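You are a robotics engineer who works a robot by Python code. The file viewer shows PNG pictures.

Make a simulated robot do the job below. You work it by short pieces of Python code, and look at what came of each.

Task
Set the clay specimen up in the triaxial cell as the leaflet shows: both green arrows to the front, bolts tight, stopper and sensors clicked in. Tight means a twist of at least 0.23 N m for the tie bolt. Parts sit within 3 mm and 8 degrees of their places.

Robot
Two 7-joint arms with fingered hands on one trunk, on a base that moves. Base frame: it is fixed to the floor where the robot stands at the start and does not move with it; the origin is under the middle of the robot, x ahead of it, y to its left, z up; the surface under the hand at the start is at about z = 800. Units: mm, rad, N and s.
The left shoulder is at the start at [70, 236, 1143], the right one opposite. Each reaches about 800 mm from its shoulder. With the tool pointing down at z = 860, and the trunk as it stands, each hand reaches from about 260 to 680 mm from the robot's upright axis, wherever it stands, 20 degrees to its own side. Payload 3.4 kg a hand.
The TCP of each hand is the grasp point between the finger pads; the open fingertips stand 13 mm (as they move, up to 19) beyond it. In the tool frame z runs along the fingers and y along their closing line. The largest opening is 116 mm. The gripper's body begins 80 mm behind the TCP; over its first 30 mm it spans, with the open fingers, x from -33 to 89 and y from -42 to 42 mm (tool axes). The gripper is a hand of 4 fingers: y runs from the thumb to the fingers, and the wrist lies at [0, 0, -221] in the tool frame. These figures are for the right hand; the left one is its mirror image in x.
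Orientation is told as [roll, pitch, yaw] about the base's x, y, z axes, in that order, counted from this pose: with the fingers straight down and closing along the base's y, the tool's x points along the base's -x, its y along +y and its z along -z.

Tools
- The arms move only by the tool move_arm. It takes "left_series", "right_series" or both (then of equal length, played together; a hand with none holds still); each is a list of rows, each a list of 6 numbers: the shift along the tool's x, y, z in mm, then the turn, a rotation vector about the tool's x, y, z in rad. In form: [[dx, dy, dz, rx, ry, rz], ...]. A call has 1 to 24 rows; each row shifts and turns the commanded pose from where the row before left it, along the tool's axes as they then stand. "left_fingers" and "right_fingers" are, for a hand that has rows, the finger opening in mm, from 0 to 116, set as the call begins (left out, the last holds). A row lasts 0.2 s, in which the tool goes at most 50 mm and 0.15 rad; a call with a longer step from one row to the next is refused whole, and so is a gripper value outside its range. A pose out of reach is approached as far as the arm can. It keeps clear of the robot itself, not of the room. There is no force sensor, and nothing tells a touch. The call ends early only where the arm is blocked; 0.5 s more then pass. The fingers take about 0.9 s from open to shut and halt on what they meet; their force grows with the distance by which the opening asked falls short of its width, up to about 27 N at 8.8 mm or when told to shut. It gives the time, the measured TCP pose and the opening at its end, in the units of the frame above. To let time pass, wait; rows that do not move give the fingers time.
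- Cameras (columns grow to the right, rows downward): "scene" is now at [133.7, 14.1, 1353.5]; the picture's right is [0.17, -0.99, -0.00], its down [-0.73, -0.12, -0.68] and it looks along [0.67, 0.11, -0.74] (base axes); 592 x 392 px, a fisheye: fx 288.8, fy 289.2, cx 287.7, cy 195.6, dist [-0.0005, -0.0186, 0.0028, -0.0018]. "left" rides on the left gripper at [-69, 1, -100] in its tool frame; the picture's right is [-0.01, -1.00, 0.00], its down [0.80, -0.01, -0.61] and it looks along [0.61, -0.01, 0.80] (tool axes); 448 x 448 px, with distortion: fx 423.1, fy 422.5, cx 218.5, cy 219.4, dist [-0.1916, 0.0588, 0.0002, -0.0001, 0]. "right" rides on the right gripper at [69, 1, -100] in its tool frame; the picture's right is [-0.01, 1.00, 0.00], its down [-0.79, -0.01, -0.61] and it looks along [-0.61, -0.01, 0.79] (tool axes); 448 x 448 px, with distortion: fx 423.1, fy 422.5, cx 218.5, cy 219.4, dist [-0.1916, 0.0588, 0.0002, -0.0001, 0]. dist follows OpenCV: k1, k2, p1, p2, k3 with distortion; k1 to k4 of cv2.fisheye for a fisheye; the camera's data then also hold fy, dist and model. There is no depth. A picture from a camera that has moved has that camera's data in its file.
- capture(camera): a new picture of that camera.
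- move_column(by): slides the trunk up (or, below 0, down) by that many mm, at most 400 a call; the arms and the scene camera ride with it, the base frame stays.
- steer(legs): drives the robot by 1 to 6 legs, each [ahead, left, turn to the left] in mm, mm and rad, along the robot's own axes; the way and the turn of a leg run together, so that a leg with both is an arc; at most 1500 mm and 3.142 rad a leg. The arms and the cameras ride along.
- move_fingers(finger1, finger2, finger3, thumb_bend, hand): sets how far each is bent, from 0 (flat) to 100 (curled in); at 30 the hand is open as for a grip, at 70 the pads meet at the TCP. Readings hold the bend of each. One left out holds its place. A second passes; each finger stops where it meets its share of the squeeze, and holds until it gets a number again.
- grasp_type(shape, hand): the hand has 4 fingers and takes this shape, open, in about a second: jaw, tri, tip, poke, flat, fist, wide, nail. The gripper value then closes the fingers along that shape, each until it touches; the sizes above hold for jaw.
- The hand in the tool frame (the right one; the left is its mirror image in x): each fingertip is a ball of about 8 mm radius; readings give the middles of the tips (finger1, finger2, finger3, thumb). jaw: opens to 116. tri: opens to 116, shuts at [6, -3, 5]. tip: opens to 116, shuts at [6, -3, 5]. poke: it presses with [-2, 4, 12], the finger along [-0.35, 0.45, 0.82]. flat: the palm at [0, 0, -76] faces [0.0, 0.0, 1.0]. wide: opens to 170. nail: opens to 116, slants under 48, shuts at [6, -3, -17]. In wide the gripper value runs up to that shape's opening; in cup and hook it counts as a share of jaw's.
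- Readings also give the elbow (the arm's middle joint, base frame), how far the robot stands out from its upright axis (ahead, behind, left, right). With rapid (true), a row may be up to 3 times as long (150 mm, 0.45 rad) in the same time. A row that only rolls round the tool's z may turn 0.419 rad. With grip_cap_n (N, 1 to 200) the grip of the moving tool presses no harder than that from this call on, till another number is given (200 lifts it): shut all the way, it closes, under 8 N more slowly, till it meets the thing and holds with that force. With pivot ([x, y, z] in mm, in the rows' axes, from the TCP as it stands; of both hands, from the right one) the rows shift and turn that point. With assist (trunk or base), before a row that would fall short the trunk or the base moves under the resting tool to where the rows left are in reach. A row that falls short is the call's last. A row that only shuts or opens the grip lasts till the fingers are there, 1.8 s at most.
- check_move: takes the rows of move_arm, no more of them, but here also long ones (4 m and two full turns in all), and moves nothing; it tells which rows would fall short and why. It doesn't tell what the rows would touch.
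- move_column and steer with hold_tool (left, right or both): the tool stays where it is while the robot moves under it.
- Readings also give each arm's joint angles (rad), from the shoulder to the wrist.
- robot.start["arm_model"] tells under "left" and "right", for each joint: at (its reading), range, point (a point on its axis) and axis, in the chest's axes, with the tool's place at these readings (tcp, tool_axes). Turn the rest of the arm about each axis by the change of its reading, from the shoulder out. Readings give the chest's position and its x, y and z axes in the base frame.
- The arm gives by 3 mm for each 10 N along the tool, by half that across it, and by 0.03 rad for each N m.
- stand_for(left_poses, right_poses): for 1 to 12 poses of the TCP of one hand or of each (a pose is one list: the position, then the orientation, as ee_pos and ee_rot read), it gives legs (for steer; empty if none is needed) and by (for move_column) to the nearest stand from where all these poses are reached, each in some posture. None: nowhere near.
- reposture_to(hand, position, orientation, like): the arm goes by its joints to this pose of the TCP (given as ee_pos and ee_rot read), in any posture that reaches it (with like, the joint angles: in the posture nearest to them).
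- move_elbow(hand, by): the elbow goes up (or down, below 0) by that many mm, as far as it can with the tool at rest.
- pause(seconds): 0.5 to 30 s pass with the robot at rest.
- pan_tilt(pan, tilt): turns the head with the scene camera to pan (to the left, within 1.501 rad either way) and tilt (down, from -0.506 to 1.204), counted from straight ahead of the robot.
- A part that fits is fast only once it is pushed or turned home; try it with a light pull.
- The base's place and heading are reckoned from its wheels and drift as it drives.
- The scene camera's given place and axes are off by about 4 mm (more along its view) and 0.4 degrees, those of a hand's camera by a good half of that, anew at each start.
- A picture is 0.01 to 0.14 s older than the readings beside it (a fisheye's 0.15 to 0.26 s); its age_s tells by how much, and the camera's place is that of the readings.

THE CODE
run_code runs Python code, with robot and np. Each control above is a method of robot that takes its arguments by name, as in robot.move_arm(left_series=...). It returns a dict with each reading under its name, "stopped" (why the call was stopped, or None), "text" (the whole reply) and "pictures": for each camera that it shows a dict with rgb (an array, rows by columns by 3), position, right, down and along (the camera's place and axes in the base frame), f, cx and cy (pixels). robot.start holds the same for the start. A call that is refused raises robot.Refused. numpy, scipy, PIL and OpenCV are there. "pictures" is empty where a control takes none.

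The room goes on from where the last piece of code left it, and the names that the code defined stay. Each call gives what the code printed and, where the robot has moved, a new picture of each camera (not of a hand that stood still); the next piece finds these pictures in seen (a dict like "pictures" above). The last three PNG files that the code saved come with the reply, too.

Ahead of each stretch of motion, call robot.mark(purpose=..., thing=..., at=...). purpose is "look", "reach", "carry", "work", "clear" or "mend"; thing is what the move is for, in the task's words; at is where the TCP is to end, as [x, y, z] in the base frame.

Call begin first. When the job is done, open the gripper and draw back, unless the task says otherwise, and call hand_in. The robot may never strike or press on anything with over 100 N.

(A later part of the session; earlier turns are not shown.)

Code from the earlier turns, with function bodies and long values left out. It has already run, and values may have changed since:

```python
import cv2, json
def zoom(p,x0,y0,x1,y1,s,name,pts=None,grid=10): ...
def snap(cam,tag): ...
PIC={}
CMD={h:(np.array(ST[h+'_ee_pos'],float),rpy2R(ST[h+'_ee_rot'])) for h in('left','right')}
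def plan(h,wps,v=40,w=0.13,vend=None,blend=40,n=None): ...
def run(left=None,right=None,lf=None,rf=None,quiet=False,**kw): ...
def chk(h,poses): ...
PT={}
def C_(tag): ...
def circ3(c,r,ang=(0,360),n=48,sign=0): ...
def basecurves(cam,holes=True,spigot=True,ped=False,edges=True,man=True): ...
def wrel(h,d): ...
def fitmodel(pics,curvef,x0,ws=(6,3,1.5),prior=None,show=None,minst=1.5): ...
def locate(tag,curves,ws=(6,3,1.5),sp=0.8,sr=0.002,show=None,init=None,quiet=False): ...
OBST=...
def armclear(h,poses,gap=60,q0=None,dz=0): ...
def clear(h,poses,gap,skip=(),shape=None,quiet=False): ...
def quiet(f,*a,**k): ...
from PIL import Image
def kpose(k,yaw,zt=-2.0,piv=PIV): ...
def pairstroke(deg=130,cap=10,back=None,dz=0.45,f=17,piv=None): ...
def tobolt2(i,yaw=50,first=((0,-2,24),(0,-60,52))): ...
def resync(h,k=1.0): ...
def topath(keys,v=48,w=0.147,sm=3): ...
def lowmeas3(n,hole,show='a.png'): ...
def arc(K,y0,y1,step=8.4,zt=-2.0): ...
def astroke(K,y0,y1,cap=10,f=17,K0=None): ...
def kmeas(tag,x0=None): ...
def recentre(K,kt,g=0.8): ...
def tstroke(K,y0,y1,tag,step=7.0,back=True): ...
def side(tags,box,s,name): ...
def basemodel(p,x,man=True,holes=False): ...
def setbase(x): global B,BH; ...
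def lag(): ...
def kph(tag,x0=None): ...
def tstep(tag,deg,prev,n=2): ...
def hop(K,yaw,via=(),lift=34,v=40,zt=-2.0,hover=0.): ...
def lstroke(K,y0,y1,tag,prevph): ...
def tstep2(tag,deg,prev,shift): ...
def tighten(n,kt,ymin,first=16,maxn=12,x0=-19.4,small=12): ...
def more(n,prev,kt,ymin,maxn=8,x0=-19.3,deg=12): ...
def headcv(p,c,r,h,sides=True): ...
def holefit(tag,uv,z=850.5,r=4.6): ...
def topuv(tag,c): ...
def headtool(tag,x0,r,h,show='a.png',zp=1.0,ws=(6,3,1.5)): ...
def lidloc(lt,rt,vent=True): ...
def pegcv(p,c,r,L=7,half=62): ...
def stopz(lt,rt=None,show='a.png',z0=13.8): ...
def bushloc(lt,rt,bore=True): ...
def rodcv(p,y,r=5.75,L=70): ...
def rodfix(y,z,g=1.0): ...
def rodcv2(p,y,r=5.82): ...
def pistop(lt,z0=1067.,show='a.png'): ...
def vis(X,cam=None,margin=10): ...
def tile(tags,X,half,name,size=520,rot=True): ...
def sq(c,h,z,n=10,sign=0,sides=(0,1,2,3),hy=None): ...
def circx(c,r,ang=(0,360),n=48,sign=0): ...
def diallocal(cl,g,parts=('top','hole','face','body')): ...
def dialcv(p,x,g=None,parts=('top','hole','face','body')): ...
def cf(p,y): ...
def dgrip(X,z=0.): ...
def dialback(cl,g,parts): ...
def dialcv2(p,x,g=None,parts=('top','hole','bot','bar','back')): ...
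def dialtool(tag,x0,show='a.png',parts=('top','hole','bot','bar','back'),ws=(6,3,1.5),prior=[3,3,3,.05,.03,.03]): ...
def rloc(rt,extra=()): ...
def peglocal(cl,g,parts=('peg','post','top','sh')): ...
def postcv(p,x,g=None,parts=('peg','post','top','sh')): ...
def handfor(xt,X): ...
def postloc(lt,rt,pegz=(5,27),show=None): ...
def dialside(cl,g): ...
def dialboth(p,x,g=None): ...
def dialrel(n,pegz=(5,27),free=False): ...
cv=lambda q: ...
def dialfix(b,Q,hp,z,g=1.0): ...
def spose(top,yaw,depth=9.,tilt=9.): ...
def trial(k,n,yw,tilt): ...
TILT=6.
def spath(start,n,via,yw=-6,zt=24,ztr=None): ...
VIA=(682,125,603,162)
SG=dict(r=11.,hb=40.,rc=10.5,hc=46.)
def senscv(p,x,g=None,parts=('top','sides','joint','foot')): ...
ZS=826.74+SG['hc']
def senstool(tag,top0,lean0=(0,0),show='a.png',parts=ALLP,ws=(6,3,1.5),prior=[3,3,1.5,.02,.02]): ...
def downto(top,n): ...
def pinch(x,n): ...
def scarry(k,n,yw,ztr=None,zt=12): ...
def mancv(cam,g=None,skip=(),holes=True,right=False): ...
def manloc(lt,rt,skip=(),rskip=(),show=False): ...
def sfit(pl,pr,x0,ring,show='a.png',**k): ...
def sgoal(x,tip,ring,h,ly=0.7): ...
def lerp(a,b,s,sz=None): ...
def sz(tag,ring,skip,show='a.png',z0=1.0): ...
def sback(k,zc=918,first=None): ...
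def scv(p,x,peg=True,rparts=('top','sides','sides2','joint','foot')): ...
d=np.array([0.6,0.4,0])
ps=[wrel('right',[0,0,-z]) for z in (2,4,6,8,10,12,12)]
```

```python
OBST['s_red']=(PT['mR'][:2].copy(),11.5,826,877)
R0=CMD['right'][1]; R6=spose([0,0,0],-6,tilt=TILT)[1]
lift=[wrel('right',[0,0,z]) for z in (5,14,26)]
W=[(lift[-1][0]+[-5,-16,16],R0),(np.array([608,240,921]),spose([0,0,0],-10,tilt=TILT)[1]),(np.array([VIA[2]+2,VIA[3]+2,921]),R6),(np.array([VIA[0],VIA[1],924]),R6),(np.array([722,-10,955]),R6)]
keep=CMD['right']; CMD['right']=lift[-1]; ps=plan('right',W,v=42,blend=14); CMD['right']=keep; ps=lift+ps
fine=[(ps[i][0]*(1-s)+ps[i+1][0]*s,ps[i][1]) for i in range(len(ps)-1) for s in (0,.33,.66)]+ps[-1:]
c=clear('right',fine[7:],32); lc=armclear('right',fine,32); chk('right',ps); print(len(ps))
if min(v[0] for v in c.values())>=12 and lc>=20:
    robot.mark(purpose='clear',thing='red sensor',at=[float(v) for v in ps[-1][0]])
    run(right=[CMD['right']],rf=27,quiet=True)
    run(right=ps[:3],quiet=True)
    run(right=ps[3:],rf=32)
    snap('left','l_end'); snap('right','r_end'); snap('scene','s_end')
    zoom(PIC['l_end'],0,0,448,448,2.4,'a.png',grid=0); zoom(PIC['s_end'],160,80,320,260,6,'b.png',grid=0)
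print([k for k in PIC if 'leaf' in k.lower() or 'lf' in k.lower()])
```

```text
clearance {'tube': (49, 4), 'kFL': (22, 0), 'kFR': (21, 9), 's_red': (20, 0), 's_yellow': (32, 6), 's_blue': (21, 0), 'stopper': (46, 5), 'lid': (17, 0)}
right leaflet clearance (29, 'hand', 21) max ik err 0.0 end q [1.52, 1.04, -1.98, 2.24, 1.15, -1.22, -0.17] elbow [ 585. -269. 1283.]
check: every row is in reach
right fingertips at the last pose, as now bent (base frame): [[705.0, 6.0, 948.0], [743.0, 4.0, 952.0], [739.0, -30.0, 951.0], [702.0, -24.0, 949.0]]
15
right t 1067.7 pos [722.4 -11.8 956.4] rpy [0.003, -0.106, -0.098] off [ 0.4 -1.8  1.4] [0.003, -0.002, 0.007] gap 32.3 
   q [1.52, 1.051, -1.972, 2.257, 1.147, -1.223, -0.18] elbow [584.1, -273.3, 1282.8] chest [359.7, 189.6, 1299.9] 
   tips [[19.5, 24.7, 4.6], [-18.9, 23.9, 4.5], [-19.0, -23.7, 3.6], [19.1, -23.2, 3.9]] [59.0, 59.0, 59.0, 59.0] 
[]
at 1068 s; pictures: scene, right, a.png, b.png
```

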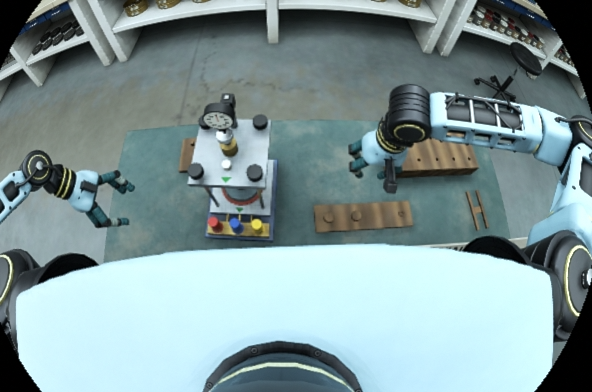

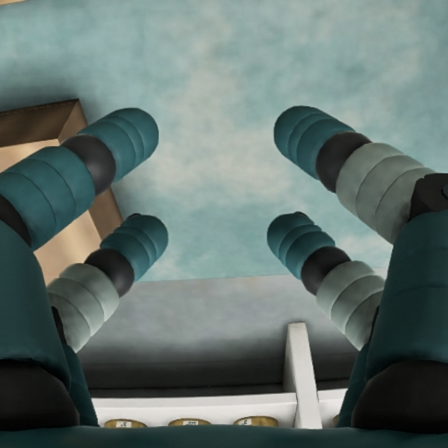

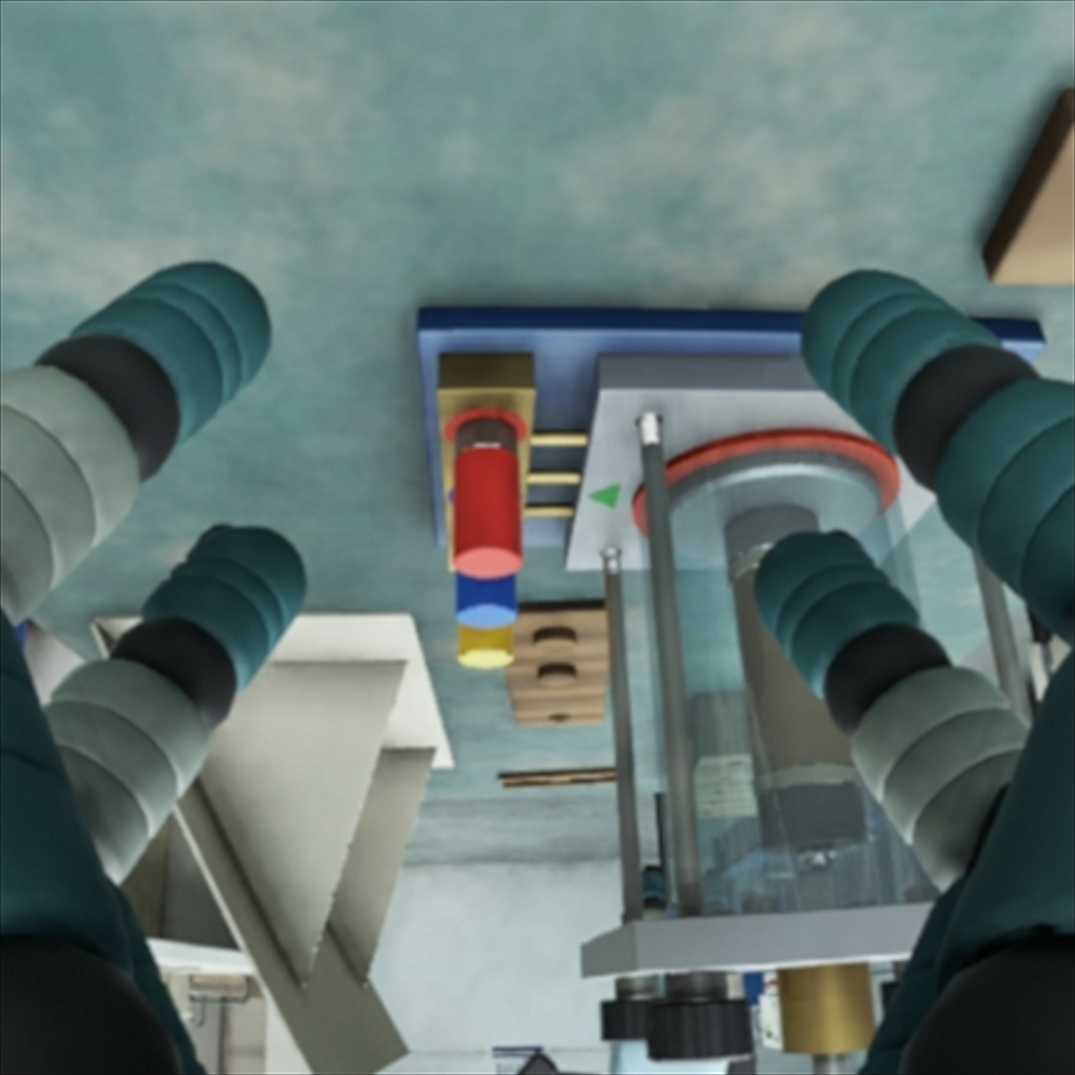

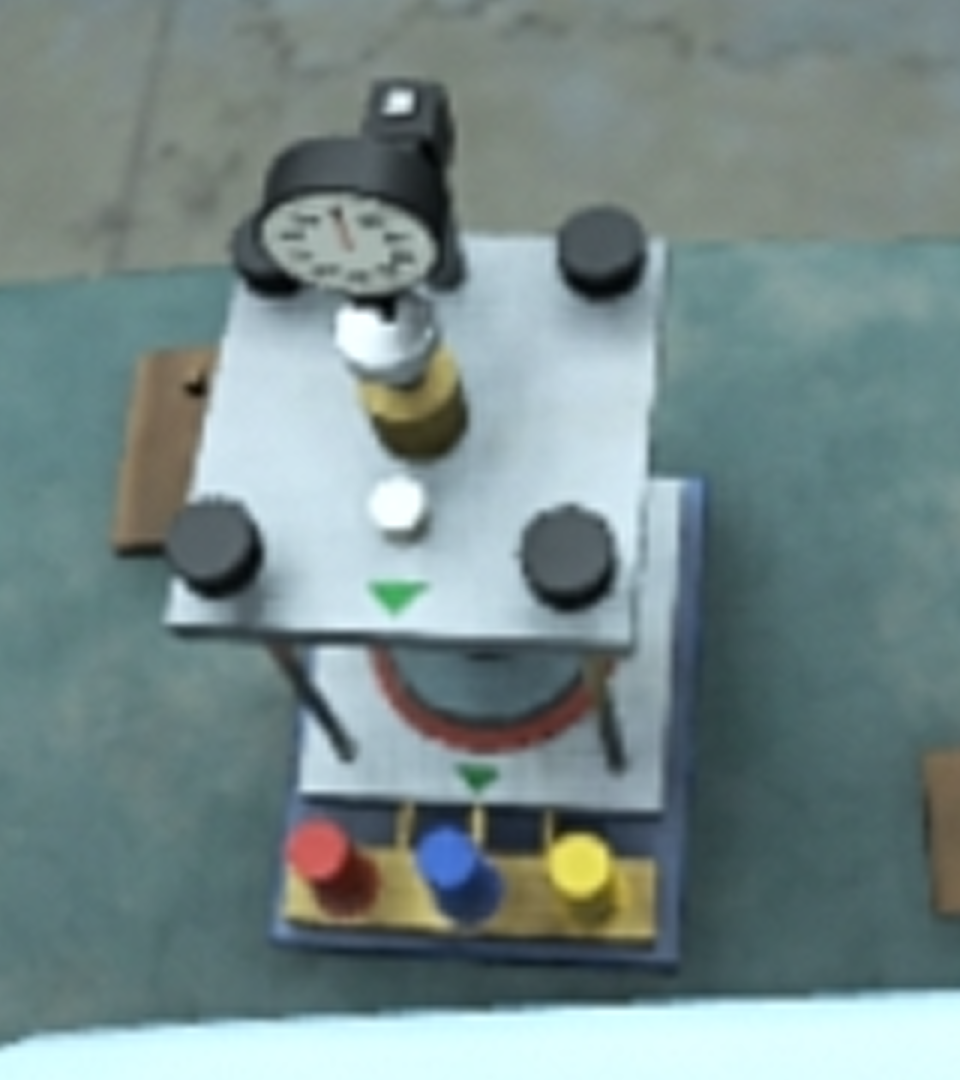

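```python
cl=C_('l_end')['position']; bc=basecurves(cl,spigot=False,holes=False,man=False)
pl=quiet(locate,'l_end',mancv(cl,skip=('mY','mB','mR'))+[bc[1],bc[2]],ws=(5,3,1.5),sp=1.5)
for n in ('mY','mB','mR'):
    x=quiet(fitmodel,[pl],lambda p,y:[circ3([y[0],PT[n][1],y[1]],SG['r']-0.2,n=40)],[PT[n][0],ZS+0.5],ws=(3,2,1.5))
    print(n,'top dx %.2f  above seated %.2f'%(x[0]-PT[n][0],x[1]-ZS))
print(list(PIC)[:25])
im=robot.start['pictures']['scene']['rgb']; Image.fromarray(cv2.resize(im,None,fx=2.5,fy=2.5,interpolation=cv2.INTER_CUBIC)).save('a.png')
import glob; print(sorted(glob.glob('*.png')))
```

```text
mY top dx -0.19  above seated 1.45
mB top dx -0.00  above seated 1.39
mR top dx -0.22  above seated 1.68
['S0', 'R0', 'L0', 'S1', 'R1', 'L1', 'S2', 'R2', 'L2', 'S3', 'S4', 'R4', 'L4', 'R5', 'L5', 'R6', 'L6', 'S7', 'R7', 'L7', 'L8', 'R8', 'R9', 'L9', 'S10']
['a.png', 'b.png', 'c.png', 'l_n0.png', 'leaf.png', 'parts.png', 'r.png', 'r_n0.png', 's_n0.png']
at 1068 s; pictures: a.png
```

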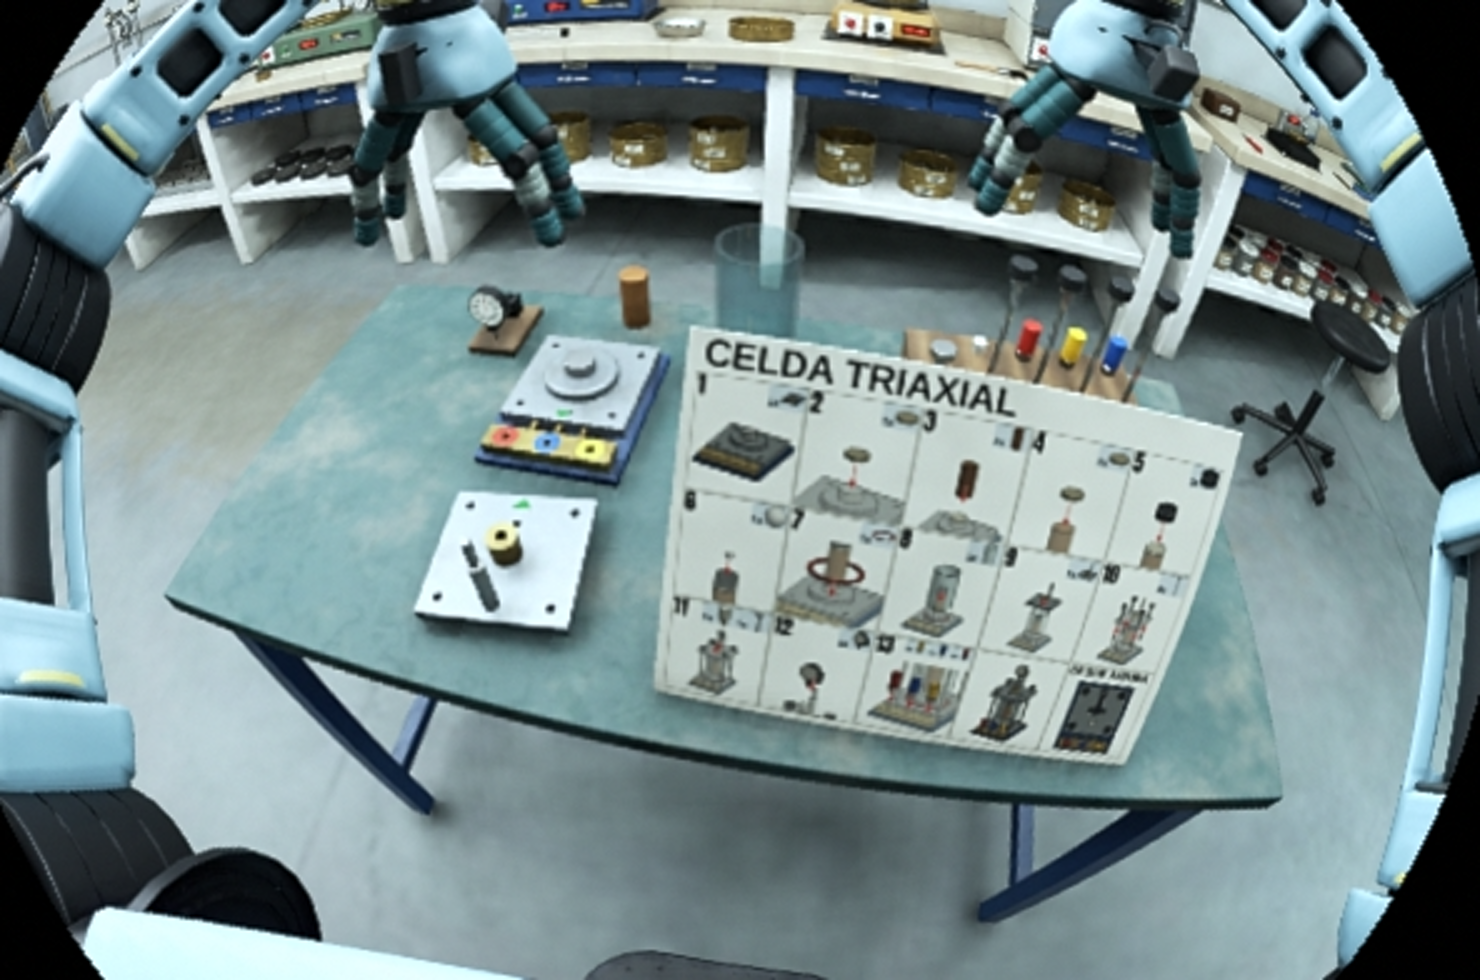

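Request:
hand_in()

```text
Handed in.
```

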